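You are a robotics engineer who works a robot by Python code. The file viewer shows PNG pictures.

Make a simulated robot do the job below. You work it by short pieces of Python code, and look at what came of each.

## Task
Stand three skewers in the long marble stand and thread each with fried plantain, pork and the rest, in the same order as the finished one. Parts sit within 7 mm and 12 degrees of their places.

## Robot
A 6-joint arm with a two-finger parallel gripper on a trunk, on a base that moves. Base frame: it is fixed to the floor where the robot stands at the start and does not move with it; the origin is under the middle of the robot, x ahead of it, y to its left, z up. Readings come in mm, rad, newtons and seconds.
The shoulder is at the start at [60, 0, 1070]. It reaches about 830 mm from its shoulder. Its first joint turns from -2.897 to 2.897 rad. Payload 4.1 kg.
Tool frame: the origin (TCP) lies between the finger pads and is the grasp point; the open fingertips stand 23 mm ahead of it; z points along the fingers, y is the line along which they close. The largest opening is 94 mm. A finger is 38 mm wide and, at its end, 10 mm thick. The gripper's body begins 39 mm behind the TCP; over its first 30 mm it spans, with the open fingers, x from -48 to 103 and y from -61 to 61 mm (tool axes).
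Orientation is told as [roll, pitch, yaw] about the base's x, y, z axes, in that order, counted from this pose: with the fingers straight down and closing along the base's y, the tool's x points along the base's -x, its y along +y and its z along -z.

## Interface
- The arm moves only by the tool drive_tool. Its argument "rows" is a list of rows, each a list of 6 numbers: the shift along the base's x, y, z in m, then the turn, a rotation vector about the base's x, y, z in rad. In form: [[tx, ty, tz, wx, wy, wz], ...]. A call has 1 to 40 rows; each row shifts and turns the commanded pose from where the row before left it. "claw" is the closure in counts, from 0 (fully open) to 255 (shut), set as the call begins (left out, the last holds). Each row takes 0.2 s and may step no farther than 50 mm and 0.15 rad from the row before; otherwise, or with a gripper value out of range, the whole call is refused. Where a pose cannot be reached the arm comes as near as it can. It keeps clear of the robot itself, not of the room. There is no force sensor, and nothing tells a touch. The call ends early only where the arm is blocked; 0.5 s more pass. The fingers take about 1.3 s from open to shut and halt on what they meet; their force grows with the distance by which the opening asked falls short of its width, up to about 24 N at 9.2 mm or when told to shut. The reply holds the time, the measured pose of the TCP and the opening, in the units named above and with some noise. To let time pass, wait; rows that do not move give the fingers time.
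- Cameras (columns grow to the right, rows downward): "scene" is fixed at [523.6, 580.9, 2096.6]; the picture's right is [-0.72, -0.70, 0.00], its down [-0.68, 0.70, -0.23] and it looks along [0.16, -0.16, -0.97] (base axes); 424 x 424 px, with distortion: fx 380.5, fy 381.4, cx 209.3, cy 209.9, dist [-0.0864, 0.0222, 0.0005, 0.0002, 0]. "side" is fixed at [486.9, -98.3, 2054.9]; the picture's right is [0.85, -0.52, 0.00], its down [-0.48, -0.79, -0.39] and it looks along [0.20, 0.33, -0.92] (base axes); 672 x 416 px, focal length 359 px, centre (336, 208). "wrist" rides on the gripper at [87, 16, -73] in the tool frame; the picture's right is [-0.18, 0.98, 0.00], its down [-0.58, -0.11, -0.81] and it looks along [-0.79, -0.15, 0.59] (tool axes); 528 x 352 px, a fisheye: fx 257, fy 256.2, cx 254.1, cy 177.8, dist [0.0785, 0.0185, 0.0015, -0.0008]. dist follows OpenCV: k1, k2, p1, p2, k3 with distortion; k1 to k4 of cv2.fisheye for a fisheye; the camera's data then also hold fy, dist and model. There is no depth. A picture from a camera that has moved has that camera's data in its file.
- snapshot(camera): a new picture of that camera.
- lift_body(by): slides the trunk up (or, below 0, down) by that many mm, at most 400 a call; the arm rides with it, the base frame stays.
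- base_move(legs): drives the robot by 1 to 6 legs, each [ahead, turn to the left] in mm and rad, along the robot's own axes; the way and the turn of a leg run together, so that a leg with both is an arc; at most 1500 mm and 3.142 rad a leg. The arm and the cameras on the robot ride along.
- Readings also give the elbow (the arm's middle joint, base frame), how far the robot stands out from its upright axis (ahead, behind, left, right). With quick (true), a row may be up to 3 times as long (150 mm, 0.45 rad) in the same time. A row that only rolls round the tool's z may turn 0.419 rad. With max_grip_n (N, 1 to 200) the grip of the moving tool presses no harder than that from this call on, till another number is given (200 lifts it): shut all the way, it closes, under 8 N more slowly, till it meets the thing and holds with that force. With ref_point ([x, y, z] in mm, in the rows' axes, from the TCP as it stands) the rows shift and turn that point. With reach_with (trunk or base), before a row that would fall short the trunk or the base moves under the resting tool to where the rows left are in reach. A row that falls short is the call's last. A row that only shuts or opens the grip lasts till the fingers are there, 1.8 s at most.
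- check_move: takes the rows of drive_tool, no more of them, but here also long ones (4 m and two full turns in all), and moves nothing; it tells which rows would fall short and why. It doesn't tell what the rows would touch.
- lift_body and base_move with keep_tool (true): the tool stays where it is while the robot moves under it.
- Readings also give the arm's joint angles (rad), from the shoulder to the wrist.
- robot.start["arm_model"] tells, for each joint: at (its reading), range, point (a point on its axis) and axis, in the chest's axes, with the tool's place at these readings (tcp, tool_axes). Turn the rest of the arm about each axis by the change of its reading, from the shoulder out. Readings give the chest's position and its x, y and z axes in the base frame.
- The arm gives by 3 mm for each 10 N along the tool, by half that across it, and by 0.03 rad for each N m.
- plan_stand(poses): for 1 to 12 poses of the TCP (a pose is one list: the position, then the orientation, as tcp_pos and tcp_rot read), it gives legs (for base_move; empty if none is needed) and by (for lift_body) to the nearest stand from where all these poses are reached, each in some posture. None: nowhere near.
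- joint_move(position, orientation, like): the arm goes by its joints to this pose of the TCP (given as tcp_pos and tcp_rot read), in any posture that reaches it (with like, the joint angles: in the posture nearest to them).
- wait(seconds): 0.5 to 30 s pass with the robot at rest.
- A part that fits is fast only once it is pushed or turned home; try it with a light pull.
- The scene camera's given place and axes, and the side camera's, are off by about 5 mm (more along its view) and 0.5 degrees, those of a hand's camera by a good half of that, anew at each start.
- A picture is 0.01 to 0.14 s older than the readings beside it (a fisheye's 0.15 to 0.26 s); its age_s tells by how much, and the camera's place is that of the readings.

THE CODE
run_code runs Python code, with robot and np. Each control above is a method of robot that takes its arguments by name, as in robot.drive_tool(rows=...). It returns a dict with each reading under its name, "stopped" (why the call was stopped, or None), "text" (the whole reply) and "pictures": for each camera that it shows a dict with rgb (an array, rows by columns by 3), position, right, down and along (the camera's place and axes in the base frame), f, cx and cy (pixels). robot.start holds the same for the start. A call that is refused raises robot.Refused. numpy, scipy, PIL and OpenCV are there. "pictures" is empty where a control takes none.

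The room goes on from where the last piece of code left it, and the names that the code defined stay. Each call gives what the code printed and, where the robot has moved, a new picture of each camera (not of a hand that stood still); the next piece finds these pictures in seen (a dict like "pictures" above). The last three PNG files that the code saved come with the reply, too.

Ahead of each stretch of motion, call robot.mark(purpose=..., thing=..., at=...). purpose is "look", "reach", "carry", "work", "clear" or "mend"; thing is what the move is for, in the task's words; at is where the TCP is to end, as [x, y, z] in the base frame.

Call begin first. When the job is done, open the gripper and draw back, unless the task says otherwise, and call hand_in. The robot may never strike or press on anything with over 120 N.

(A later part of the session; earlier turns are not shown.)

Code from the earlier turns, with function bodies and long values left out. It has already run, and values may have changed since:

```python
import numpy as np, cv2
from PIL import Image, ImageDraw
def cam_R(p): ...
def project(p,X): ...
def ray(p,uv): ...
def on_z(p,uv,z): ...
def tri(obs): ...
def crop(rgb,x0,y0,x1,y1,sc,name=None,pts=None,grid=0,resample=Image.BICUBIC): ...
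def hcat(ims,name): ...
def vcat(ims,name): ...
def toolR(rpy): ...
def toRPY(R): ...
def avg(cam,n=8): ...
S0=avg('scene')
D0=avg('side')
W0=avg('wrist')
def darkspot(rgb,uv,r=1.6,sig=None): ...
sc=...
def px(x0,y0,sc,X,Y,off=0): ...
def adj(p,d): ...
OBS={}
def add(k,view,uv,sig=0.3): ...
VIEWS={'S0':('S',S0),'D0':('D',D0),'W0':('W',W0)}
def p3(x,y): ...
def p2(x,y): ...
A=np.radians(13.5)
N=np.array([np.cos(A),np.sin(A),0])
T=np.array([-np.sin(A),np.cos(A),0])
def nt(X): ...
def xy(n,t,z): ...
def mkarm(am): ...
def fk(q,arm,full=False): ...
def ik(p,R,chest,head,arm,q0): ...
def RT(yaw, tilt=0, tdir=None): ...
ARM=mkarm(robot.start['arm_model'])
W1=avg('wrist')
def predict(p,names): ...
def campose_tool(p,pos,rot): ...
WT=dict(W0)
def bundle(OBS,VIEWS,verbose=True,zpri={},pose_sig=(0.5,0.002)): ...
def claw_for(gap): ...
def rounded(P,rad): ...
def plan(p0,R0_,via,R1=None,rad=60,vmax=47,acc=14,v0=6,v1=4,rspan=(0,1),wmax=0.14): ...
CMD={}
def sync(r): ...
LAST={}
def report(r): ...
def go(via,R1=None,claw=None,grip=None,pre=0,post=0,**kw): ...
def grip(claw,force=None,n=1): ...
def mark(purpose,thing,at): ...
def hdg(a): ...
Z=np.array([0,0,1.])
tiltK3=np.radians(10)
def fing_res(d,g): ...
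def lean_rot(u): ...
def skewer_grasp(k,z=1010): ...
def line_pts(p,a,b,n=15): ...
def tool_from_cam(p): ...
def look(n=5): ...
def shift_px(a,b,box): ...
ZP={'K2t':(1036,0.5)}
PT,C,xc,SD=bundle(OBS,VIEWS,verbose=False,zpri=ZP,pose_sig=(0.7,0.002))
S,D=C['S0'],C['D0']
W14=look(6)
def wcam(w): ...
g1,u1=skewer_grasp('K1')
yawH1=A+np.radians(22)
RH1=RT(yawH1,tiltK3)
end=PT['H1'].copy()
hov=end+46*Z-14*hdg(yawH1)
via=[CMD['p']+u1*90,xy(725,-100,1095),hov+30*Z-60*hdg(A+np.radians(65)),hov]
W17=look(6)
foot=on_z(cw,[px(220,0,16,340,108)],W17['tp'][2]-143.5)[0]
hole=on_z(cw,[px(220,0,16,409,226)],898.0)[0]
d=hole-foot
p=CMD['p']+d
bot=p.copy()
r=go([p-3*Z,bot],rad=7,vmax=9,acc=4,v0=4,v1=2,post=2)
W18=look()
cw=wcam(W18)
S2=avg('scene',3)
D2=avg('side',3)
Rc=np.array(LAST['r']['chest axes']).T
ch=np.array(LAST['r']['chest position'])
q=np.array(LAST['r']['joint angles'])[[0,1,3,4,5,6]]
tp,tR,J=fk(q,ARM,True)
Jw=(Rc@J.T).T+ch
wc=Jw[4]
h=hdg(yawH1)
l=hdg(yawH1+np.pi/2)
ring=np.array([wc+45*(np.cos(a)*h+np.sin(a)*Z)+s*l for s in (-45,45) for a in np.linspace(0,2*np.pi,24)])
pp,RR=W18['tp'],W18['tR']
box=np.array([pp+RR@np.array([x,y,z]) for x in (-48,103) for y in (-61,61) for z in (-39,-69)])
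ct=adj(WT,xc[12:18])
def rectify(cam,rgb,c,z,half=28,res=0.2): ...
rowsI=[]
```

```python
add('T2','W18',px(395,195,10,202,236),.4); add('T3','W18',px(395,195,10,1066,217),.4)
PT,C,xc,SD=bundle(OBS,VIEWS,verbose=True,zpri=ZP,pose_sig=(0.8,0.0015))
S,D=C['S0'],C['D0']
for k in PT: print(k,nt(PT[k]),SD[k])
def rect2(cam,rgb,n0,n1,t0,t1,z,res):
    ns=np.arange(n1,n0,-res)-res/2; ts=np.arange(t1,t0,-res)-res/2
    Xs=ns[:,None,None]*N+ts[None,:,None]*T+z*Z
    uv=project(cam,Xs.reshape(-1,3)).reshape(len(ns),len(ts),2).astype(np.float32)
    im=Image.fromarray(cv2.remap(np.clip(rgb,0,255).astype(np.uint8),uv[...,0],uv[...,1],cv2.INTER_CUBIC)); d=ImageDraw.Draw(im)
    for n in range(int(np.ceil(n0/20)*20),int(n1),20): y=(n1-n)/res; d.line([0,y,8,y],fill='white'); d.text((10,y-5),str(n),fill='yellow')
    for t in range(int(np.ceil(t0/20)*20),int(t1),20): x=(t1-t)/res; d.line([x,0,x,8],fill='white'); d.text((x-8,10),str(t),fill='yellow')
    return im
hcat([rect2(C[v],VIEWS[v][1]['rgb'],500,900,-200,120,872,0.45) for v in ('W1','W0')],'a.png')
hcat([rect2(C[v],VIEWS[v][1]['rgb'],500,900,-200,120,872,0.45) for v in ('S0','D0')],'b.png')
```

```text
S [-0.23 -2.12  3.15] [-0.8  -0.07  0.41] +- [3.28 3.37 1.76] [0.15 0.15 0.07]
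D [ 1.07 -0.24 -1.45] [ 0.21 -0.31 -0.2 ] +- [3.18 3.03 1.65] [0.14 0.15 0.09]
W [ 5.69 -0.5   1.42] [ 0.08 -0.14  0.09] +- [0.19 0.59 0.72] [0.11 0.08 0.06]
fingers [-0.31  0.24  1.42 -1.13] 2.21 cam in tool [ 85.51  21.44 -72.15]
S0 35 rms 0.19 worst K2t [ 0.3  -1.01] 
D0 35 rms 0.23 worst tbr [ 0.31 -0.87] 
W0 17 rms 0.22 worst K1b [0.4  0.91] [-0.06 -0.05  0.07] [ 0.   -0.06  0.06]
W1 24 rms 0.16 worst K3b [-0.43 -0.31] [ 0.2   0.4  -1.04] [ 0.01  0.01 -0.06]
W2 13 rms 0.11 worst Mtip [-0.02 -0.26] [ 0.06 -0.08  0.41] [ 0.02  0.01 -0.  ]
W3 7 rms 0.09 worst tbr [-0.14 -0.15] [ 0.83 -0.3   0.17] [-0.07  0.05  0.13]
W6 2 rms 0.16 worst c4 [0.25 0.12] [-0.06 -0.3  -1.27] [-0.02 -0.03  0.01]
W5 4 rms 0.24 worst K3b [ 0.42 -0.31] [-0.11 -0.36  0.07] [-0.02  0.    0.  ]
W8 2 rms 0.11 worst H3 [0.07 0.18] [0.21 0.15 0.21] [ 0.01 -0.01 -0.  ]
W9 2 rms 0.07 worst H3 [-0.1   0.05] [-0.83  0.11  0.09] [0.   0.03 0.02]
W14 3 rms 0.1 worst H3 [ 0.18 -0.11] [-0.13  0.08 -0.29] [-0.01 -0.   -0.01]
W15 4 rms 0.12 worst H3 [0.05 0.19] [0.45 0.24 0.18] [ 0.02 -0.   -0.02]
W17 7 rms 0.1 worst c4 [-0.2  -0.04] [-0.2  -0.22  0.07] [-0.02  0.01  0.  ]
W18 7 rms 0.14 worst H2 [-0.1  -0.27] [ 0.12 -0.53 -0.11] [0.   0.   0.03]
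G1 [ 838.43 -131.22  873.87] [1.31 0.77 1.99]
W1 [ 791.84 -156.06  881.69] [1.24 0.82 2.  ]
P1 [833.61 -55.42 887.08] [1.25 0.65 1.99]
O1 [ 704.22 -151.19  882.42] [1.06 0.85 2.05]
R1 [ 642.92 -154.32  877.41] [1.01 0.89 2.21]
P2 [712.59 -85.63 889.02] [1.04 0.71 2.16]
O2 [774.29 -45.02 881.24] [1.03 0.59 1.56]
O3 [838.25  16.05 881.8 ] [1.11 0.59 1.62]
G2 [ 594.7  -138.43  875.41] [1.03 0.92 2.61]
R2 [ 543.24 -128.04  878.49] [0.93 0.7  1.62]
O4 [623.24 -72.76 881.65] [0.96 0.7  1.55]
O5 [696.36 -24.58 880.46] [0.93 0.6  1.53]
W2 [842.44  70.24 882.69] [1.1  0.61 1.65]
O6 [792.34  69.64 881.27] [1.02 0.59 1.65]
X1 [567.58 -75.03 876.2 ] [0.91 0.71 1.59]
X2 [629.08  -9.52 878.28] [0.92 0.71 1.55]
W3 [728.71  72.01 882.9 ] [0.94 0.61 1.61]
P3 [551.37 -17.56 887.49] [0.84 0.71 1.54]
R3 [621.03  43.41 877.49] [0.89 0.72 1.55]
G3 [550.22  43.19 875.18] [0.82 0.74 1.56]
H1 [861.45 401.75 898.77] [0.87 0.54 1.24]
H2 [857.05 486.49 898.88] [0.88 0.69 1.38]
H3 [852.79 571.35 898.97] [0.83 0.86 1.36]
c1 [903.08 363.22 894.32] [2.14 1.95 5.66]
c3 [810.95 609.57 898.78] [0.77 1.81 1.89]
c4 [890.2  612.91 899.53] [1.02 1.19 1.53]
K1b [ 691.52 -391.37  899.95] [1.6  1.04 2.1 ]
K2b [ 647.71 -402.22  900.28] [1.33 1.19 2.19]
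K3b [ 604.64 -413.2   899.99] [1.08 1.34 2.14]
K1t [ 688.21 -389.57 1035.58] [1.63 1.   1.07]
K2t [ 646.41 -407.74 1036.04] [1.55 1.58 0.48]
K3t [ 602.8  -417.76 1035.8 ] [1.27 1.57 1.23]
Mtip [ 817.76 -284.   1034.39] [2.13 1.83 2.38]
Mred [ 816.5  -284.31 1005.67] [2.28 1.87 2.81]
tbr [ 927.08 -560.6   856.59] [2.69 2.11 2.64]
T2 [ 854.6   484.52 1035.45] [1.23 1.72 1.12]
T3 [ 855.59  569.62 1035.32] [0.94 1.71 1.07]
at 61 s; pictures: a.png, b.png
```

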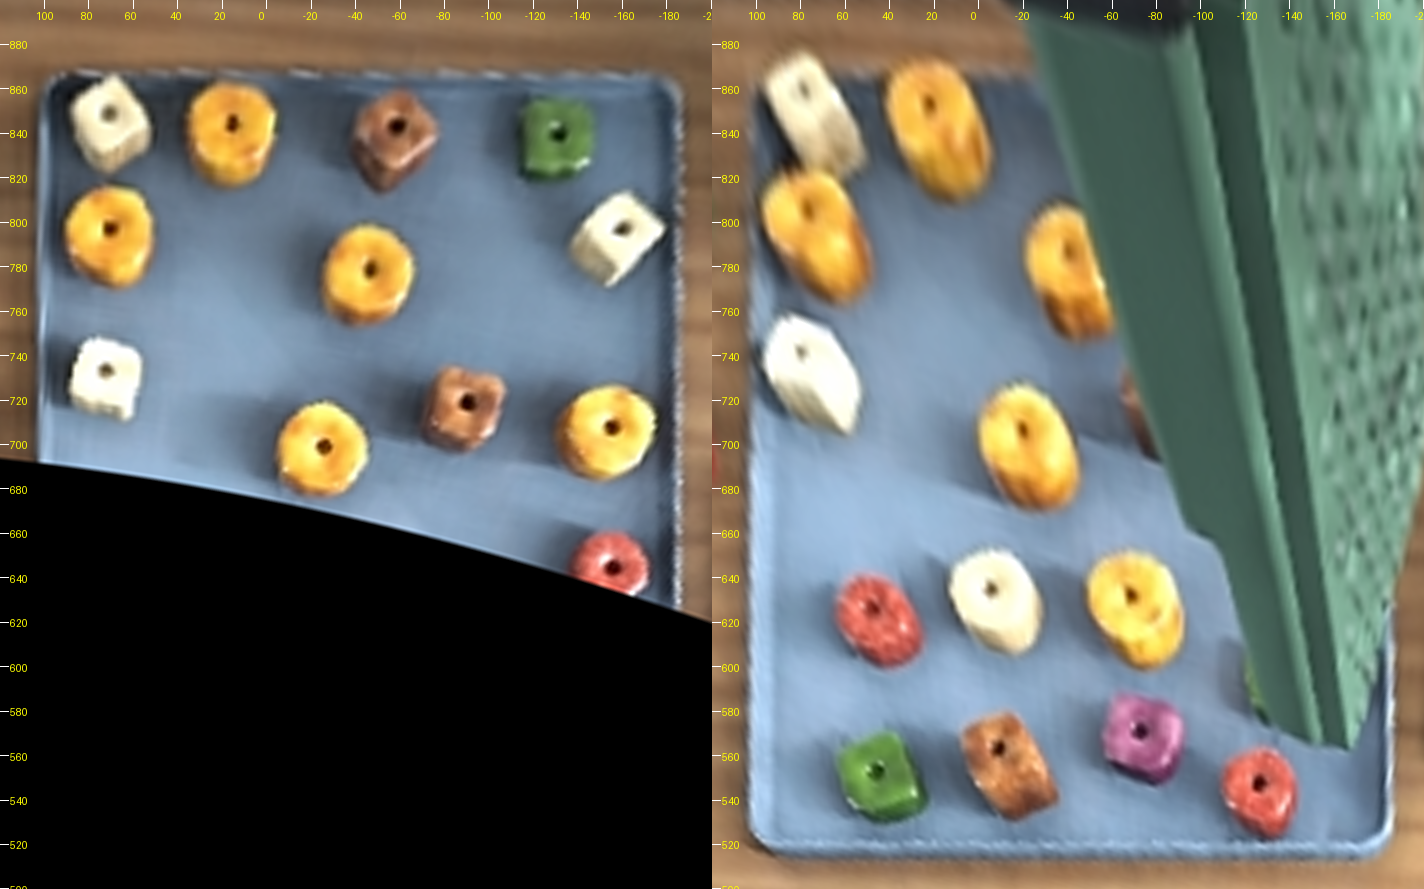

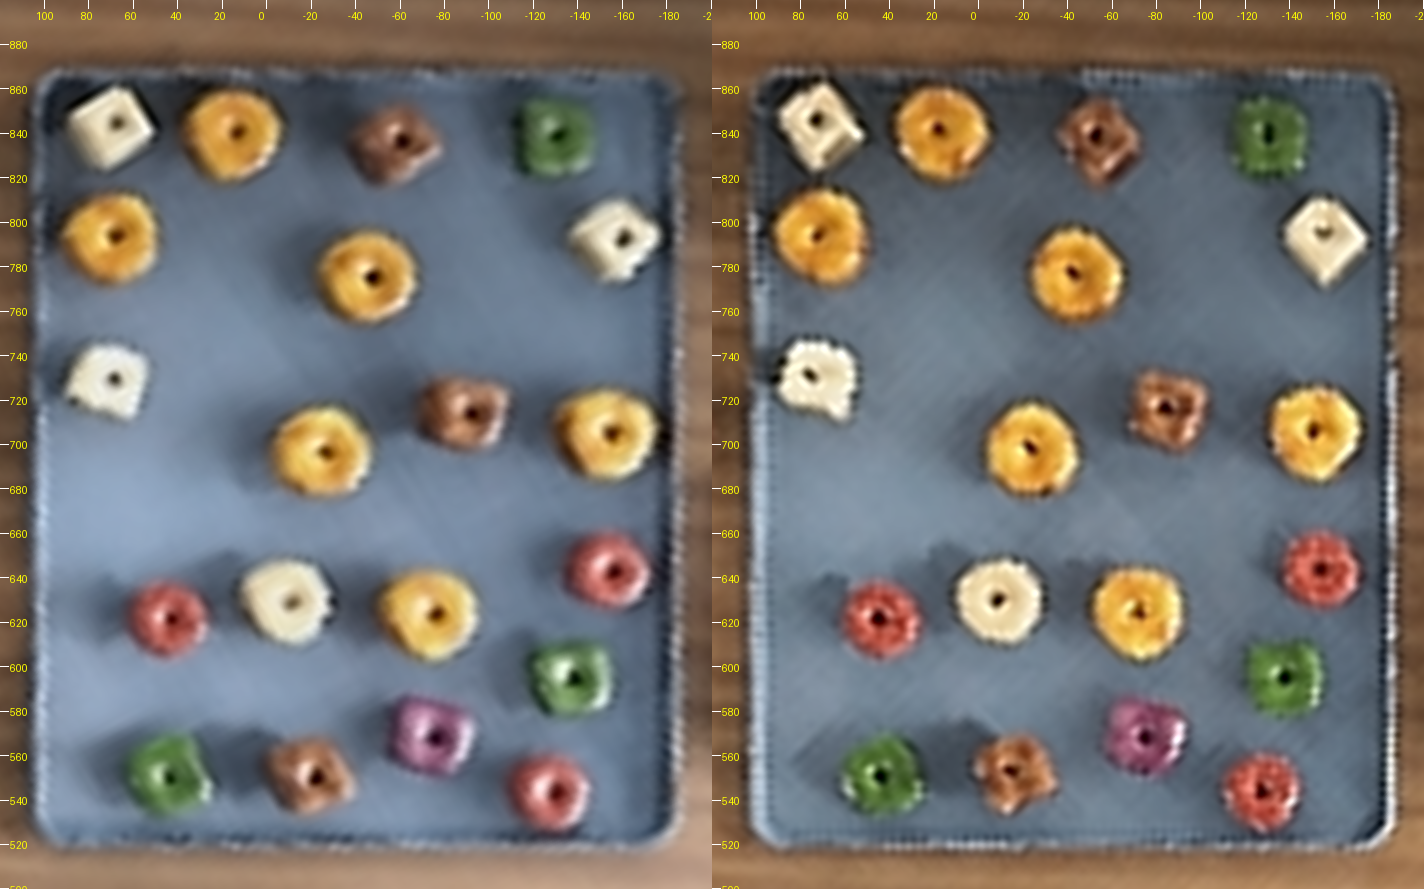

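```python
SIZE={'O':40,'P':29,'G':31.5,'W':28,'R':33.5,'X':36}
ANG={'P1':35,'P2':-11.5,'P3':26,'G1':-2,'G2':1,'G3':23,'W1':40,'W2':39,'W3':-5,'X1':-10}
PIECES=list(sc)
def outline(k):
    c=nt(PT[k])[:2]
    if k in ANG:
        h=(31.5 if k=='X1' else SIZE[k[0]])/2; a=np.radians(ANG[k]); u=np.linspace(-1,1,15)
        P=np.r_[np.c_[u,u*0+1],np.c_[u,u*0-1],np.c_[u*0+1,u],np.c_[u*0-1,u]]*h
        return c+P@np.array([[np.cos(a),np.sin(a)],[-np.sin(a),np.cos(a)]])
    a=np.linspace(0,2*np.pi,60); return c+(19 if k=='X2' else SIZE[k[0]]/2)*np.c_[np.cos(a),np.sin(a)]
def clearance(k,head,others,dx=0,margin=5):
    c=nt(PT[k])[:2]; a=np.radians(head); h=np.array([np.cos(a),np.sin(a)]); l=np.array([-h[1],h[0]]); c=c+dx*h
    g=SIZE[k[0]]/2+margin; best=(99,None)
    for o in others:
        th=15.5 if o[0] in 'PWO' else 11.5
        P=outline(o)-c; x=np.abs(P@h)-19; y=np.abs(np.abs(P@l)-g-th/2)-th/2
        d=(np.hypot(np.maximum(x,0),np.maximum(y,0))+np.minimum(np.maximum(x,y),0)).min()
        if d<best[0]: best=(round(d,1),o)
    cs=np.array([c+sx*19*h+sy*(g+11)*l for sx in (-1,1) for sy in (-1,1)])
    rim=min((cs[:,0]-524).min(),(861-cs[:,0]).min(),(cs[:,1]+180).min(),(96-cs[:,1]).min())
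    return best,round(rim,1)
ORDER=['O5','P3','G3','W2','O3','R3','O2','P2','G2','W3','O6','R2','O4','P1','G1','W1','O1','R1']
left=list(PIECES)
for k in ORDER:
    left.remove(k)
    hs=[ANG[k]+d for d in (-90,0,90)] if k in ANG else [-90,-75,-45,-30,-15,3,15,30,45,75,90]
    print(k,' | '.join(f'{h:.0f}: {c[0][0]:.0f}{c[0][1]} r{c[1]:.0f}' for h in hs for c in [clearance(k,h,left)]))
```

```text
O5 -90: 12X2 r102 | -75: 9X2 r93 | -45: 16P2 r82 | -30: 7P2 r80 | -15: 1P2 r81 | 3: 4P2 r84 | 15: 3P2 r81 | 30: 0P2 r80 | 45: 4P2 r82 | 75: 13X2 r93 | 90: 12X2 r102
P3 -64: 19X1 r-8 | 26: 6X1 r-3 | 116: 19X1 r-8
G3 -67: 17R3 r-10 | 23: 30R3 r-4 | 113: 17R3 r-10
W2 -51: -5O6 r-17 | 39: -0O3 r-15 | 129: -5O6 r-17
O3 -90: 15O6 r-13 | -75: 24O2 r-17 | -45: 16P1 r-16 | -30: 7P1 r-12 | -15: 9P1 r-5 | 3: 9O6 r2 | 15: 6O6 r-5 | 30: 8P1 r-12 | 45: 10O6 r-16 | 75: 8O6 r-17 | 90: 15O6 r-13
R3 -90: 18X2 r34 | -75: 19X2 r26 | -45: 5X2 r16 | -30: -1X2 r15 | -15: -2X2 r16 | 3: 1X2 r19 | 15: 1X2 r16 | 30: -2X2 r15 | 45: -2X2 r16 | 75: 11X2 r26 | 90: 18X2 r34
O2 -90: -1P1 r51 | -75: -2P1 r47 | -45: 12P2 r48 | -30: 9P2 r52 | -15: 16P2 r59 | 3: 25P1 r66 | 15: 19P1 r59 | 30: 12P1 r52 | 45: 2P1 r48 | 75: -1P1 r47 | 90: -1P1 r51
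P2 -102: 29O1 r70 | -12: 11O1 r61 | 78: 29O1 r70
G2 -89: -1R1 r22 | 1: 11O4 r10 | 91: -1R1 r22
W3 -95: 9O6 r2 | -5: 27O6 r-8 | 85: 9O6 r2
O6 -90: 86P1 r7 | -75: 94P1 r-1 | -45: 86P1 r-12 | -30: 77P1 r-14 | -15: 71P1 r-13 | 3: 70P1 r-11 | 15: 72P1 r-13 | 30: 73P1 r-14 | 45: 69P1 r-12 | 75: 77P1 r-1 | 90: 86P1 r7
R2 -90: 16X1 r-14 | -75: 9X1 r-17 | -45: 2X1 r-17 | -30: 5X1 r-14 | -15: 7X1 r-8 | 3: 4X1 r-2 | 15: 2X1 r-8 | 30: 6X1 r-14 | 45: 14X1 r-17 | 75: 24X1 r-17 | 90: 16X1 r-14
O4 -90: 1X1 r63 | -75: -1X1 r60 | -45: 2X1 r60 | -30: 4X2 r65 | -15: 7X2 r68 | 3: 7X2 r70 | 15: 4X2 r68 | 30: 4X2 r65 | 45: 0X1 r60 | 75: 1X1 r60 | 90: 1X1 r63
P1 -55: 26G1 r-8 | 35: 24G1 r-6 | 125: 26G1 r-8
G1 -92: -1W1 r-10 | -2: 7W1 r2 | 88: -1W1 r-10
W1 -50: 31O1 r-10 | 40: 32O1 r-11 | 130: 31O1 r-10
O1 -90: 8R1 r10 | -75: 7R1 r1 | -45: 7R1 r-10 | -30: 16R1 r-12 | -15: 23R1 r-11 | 3: 32R1 r-8 | 15: 26R1 r-11 | 30: 19R1 r-12 | 45: 10R1 r-10 | 75: 5R1 r1 | 90: 8R1 r10
R1 -90: 51X1 r7 | -75: 57X1 r-1 | -45: 72X1 r-11 | -30: 66X1 r-12 | -15: 58X1 r-11 | 3: 51X1 r-8 | 15: 49X1 r-11 | 30: 51X1 r-12 | 45: 54X1 r-11 | 75: 49X1 r-1 | 90: 51X1 r7
at 61 s; pictures: none, as the robot has not moved
```

```python
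p=CMD['p'].copy(); p[2]=1009.3
mark("clear","third skewer",p-70*hdg(yawH1)+45*Z)
r=go([p],claw=claw_for(50),vmax=3,post=1)
k='O5'; head=-42
g=PT[k].copy(); g[2]=889
mark("reach","fried plantain slice",g)
hov=g+50*Z
via=[p-85*hdg(yawH1)+35*Z,hov+60*Z+30*T,hov]
r=go(via,RT(A+np.radians(head)),rad=[(50,100),(120,50)],rspan=(0.12,0.9),post=2)
W19=look(6)
crop(W19['rgb'],100,0,420,215,4,'a.png',grid=20,pts=predict(W19,PIECES))
crop(W19['rgb'],200,40,300,130,12,'b.png',grid=10,pts=predict(W19,PIECES))
```

```text
2 rows t 61.7 tcp nt [ 862.92  402.58 1010.  ] err nt [ 0.88 -0.16  0.7 ] rot err deg [ 0.31 -0.03  0.13] gap 50.5 chest z 1149.1 q [-0.39  0.72  0.    1.5   0.    0.74  0.  ] stopped None
17 rows t 65.1 tcp nt [696.97 -25.2  938.  ] err nt [ 0.62 -0.62 -1.  ] rot err deg [ 0.14 -0.28 -0.03] gap 50.5 chest z 1149.1 q [0.56 0.59 0.   2.02 0.01 0.53 0.17] stopped None
  cam-tcp nt [697.49 -25.93 938.15] err [ 1.13 -1.35 -0.85] [ 0.07 -0.25  0.01]
at 65 s; pictures: scene, wrist, side, a.png, b.png
```

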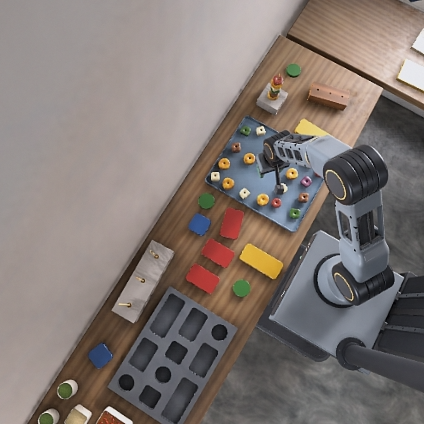

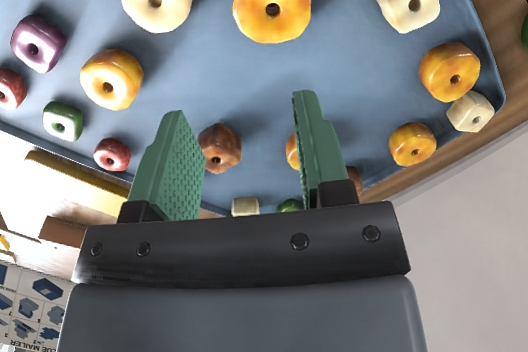

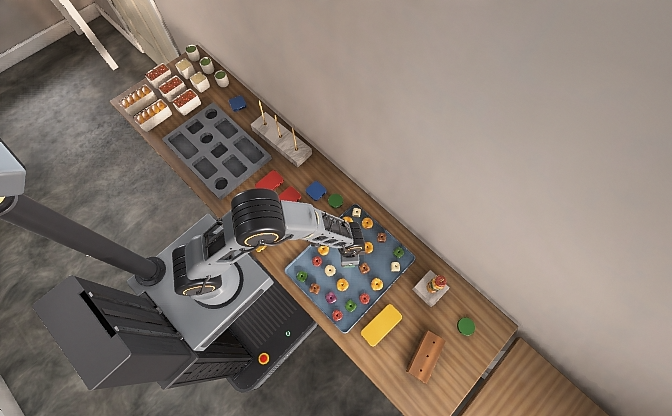

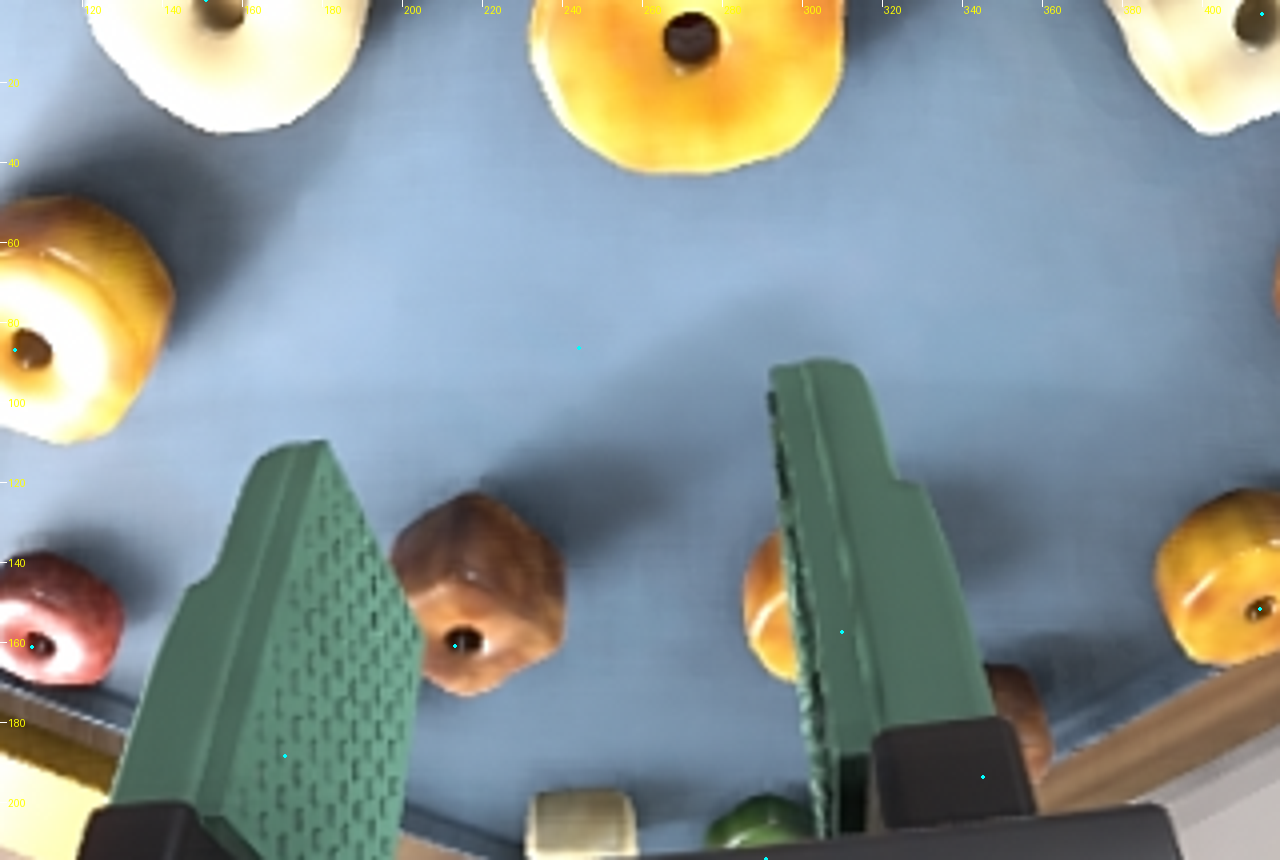

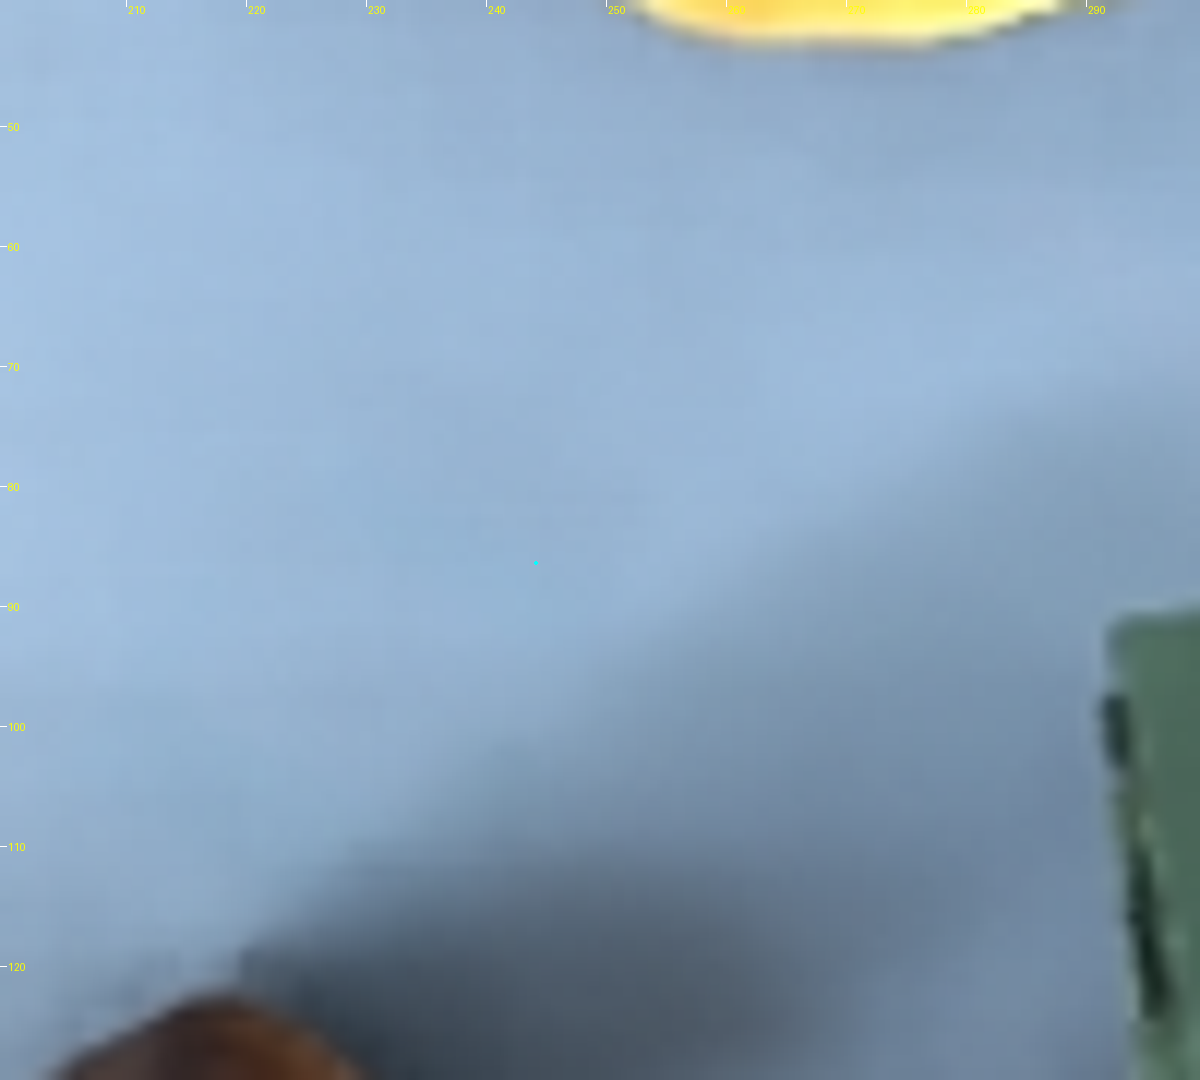

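```python
cw=wcam(W19)
print(nt(on_z(cw,[(272,9)],881)))
S3=avg('scene',3); D3=avg('side',3)
hcat([rect2(C['S0'],w['rgb'],500,900,-200,120,880,0.7) for w in (S0,S2,S3)],'a.png')
hcat([rect2(C['D0'],w['rgb'],500,900,-200,120,880,0.7) for w in (D0,D2,D3)],'b.png')
rect2(cw,W19['rgb'],500,900,-200,120,880,0.45).save('c.png')
import os; print(sorted(os.listdir('pics'))[-12:])
```

```text
[[679.79  20.58 881.  ]]
['207_scene.json', '207_scene.png', '208_scene.json', '208_scene.png', '209_scene.json', '209_scene.png', '210_side.json', '210_side.png', '211_side.json', '211_side.png', '212_side.json', '212_side.png']
at 65 s; pictures: a.png, b.png, c.png
```

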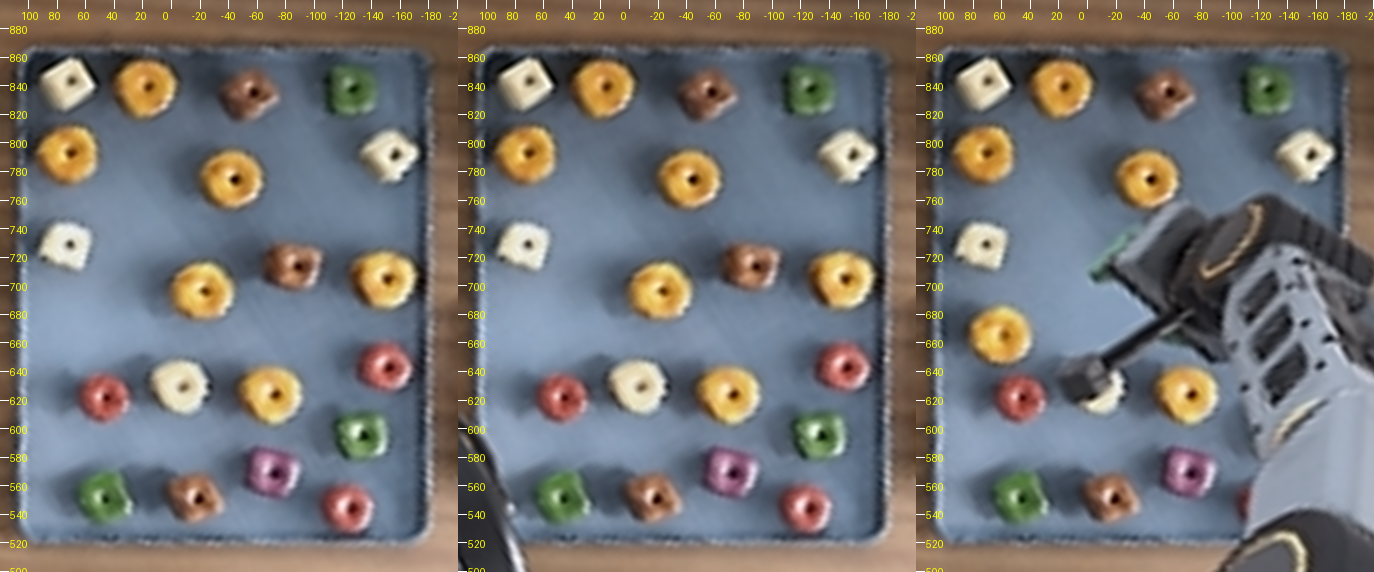

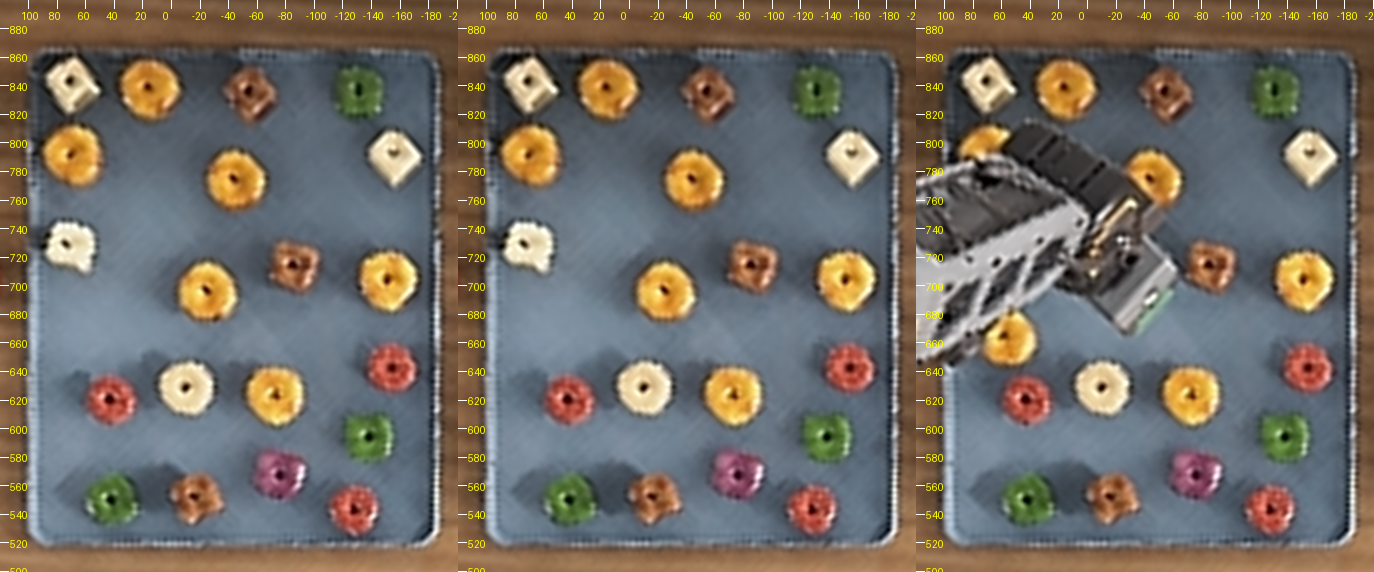

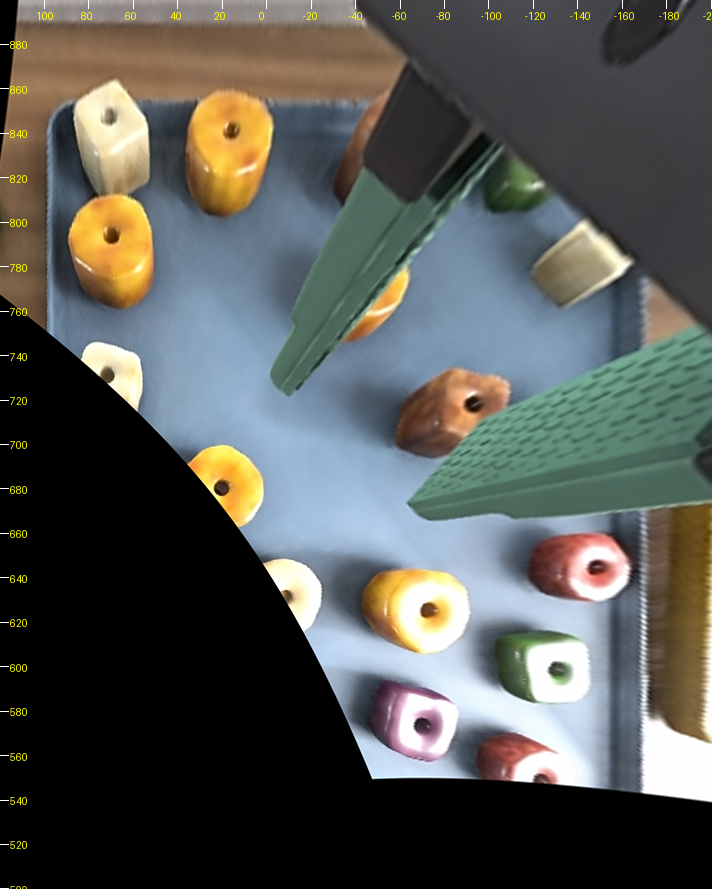

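```python
r=robot.wait(seconds=1.0); LAST['r']=r
W20=look(6); S4=avg('scene',4); D4=avg('side',3)
hcat([rect2(C['S0'],S3['rgb'],580,760,-60,120,880,0.4),rect2(C['S0'],S4['rgb'],580,760,-60,120,880,0.4),rect2(C['D0'],D4['rgb'],580,760,-60,120,880,0.4)],'a.png')
crop(W20['rgb'],0,0,528,215,3,'b.png',grid=20,pts=predict(W20,PIECES))
```

```text
cam-tcp nt [697.49 -25.84 938.14] err [ 1.14 -1.26 -0.86] [ 0.08 -0.25 -0.  ]
at 66 s; pictures: scene, wrist, side, a.png, b.png
```

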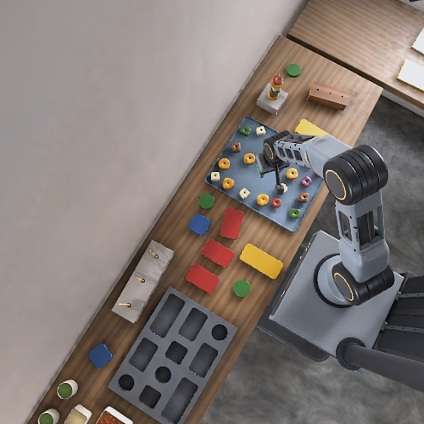

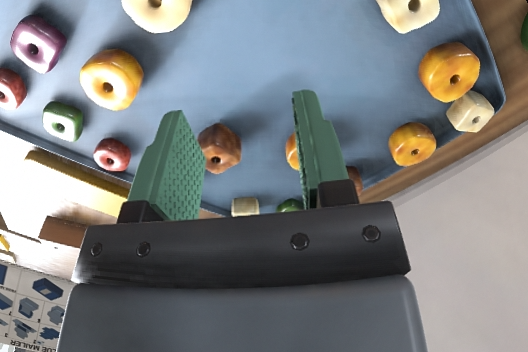

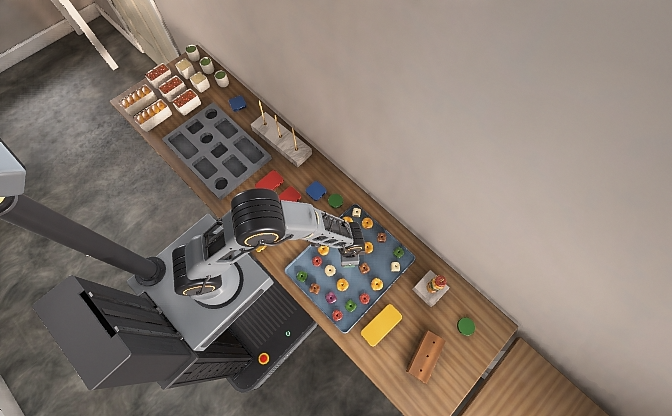

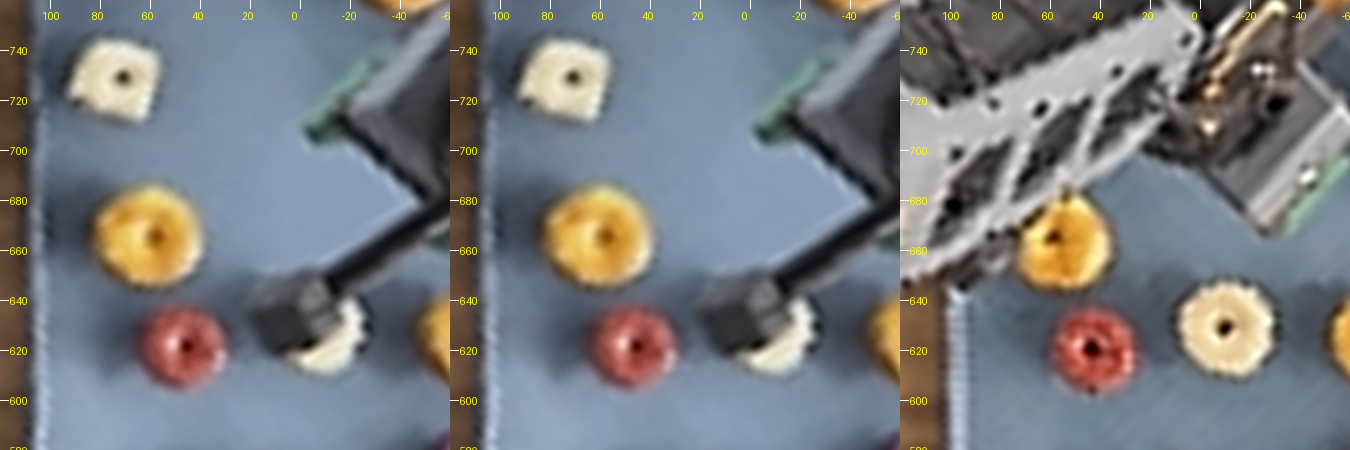

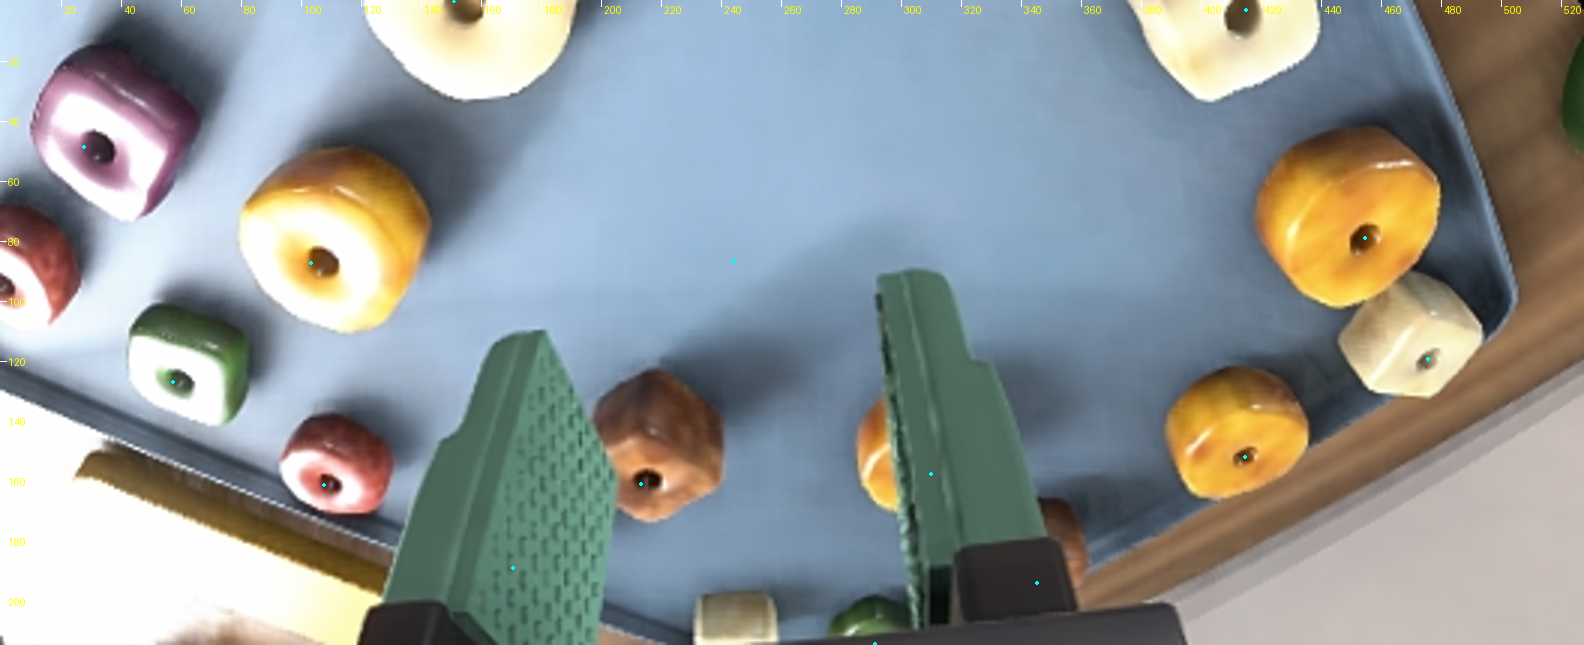

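```python
VIEWS['W20']=('W',W20)
for k,a in dict(X1=(101,149),O4=(324,262),G2=(180,381),R1=(330,483),P2=(648,480),O3=(1243,457),O6=(1365,240),W2=(1427,360),W3=(1242,15)).items(): add(k,'W20',px(0,0,3,*a),.6)
VIEWS['S4']=('S',S4); VIEWS['D4']=('D',D4)
OBS['O5']={}
add('O5','S4',darkspot(S4['rgb'],project(S,xy(665,58,881))[0]),.3); add('O5','D4',darkspot(D4['rgb'],project(D,xy(665,58,881))[0]),.5)
ZP['O5']=(881.5,0.7)
PT,C,xc,SD=bundle(OBS,VIEWS,verbose=True,zpri=ZP,pose_sig=(0.8,0.0015))
S,D=C['S0'],C['D0']
for k in PIECES: print(k,nt(PT[k]),SD[k])
cw=C['W20']
def prism(k,zs):
    o=outline(k); return np.array([xy(a,b,z) for z in zs for a,b in o])
crop(W20['rgb'],0,0,270,215,5,'a.png',grid=20,pts=project(cw,np.concatenate([prism(k,[862,PT[k][2]+1]) for k in ['O4','G2','R1','P2','W1']])))
rim=np.array([xy(n,103,872) for n in range(700,860,10)]+[xy(868,t,872) for t in range(-170,95,10)])
crop(W20['rgb'],340,0,528,200,6,'b.png',grid=20,pts=project(cw,np.concatenate([prism(k,[862,PT[k][2]+1]) for k in ['O3','O6','W2']]+[rim])))
```

```text
S [-0.2  -0.95  3.62] [-0.86 -0.04  0.42] +- [3.24 3.25 1.72] [0.15 0.15 0.07]
D [ 1.5   0.32 -1.69] [ 0.18 -0.31 -0.17] +- [3.19 3.01 1.63] [0.13 0.15 0.08]
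W [ 5.73 -0.61  1.47] [ 0.13 -0.11  0.12] +- [0.19 0.57 0.69] [0.11 0.08 0.06]
fingers [-0.3   0.23  1.41 -1.11] 2.26 cam in tool [ 85.53  21.47 -72.03]
S0 34 rms 0.22 worst K2t [ 0.44 -1.06] 
D0 34 rms 0.23 worst tbr [ 0.32 -0.82] 
W0 16 rms 0.24 worst K1b [0.5  0.82] [-0.33 -0.2   0.28] [ 0.   -0.06  0.08]
W1 23 rms 0.17 worst K3b [-0.46 -0.33] [ 0.24  0.3  -0.9 ] [ 0.01 -0.   -0.07]
W2 13 rms 0.12 worst Mtip [-0.01 -0.28] [ 0.18 -0.13  0.57] [ 0.02 -0.   -0.01]
W3 7 rms 0.09 worst tbr [-0.13 -0.16] [ 1.03 -0.18  0.19] [-0.07  0.03  0.13]
W6 2 rms 0.16 worst c4 [0.25 0.12] [-0.06 -0.29 -1.24] [-0.02 -0.03  0.01]
W5 4 rms 0.25 worst K3b [ 0.5  -0.27] [ 0.09 -0.22  0.18] [-0.01 -0.   -0.  ]
W8 2 rms 0.11 worst H3 [0.07 0.2 ] [0.21 0.19 0.24] [ 0.01 -0.01 -0.  ]
W9 2 rms 0.08 worst H3 [-0.1   0.07] [-0.85  0.15  0.12] [0.01 0.03 0.02]
W14 3 rms 0.1 worst H3 [ 0.16 -0.12] [-0.15  0.08 -0.23] [-0.01 -0.   -0.  ]
W15 4 rms 0.12 worst c3 [-0.1  -0.18] [0.41 0.22 0.31] [ 0.02 -0.   -0.02]
W17 7 rms 0.1 worst c4 [-0.21 -0.03] [-0.25 -0.2   0.11] [-0.02  0.01  0.  ]
W18 7 rms 0.14 worst H2 [-0.13 -0.27] [ 0.05 -0.51 -0.01] [0.01 0.   0.03]
W20 9 rms 0.21 worst X1 [-0.4  -0.33] [-0.42  0.05 -1.02] [-0.01  0.04  0.01]
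S4 1 rms 0.02 worst O5 [ 0.02 -0.  ] 
D4 1 rms 0.04 worst O5 [ 0.   -0.06] 
G1 [ 839.29 -131.61  873.04] [1.2  0.74 1.88]
W1 [ 792.65 -156.5   880.81] [1.14 0.79 1.89]
P1 [834.46 -55.69 886.21] [1.16 0.63 1.88]
O1 [ 704.91 -151.68  881.38] [0.96 0.81 1.93]
R1 [ 643.46 -154.84  876.16] [0.79 0.78 1.34]
P2 [713.62 -86.24 886.79] [0.82 0.63 1.33]
O2 [775.08 -45.31 880.25] [0.92 0.56 1.39]
O3 [839.1   15.76 880.82] [0.97 0.53 1.29]
G2 [ 595.15 -138.75  874.72] [0.78 0.87 1.31]
R2 [ 543.89 -128.5   877.3 ] [0.83 0.67 1.44]
O4 [624.25 -73.02 880.04] [0.72 0.63 1.13]
O5 [665.51  57.32 881.48] [1.05 1.01 0.69]
W2 [843.21  70.18 881.99] [0.97 0.54 1.29]
O6 [793.05  69.62 880.63] [0.9  0.52 1.31]
X1 [568.85 -75.51 874.29] [0.71 0.64 1.12]
X2 [629.75  -9.81 877.16] [0.83 0.68 1.37]
W3 [729.35  71.75 881.5 ] [0.83 0.53 1.38]
P3 [551.95 -17.86 886.31] [0.76 0.69 1.36]
R3 [621.66  43.17 876.34] [0.81 0.7  1.38]
G3 [550.77  42.95 873.97] [0.75 0.71 1.38]
at 66 s; pictures: a.png, b.png
```

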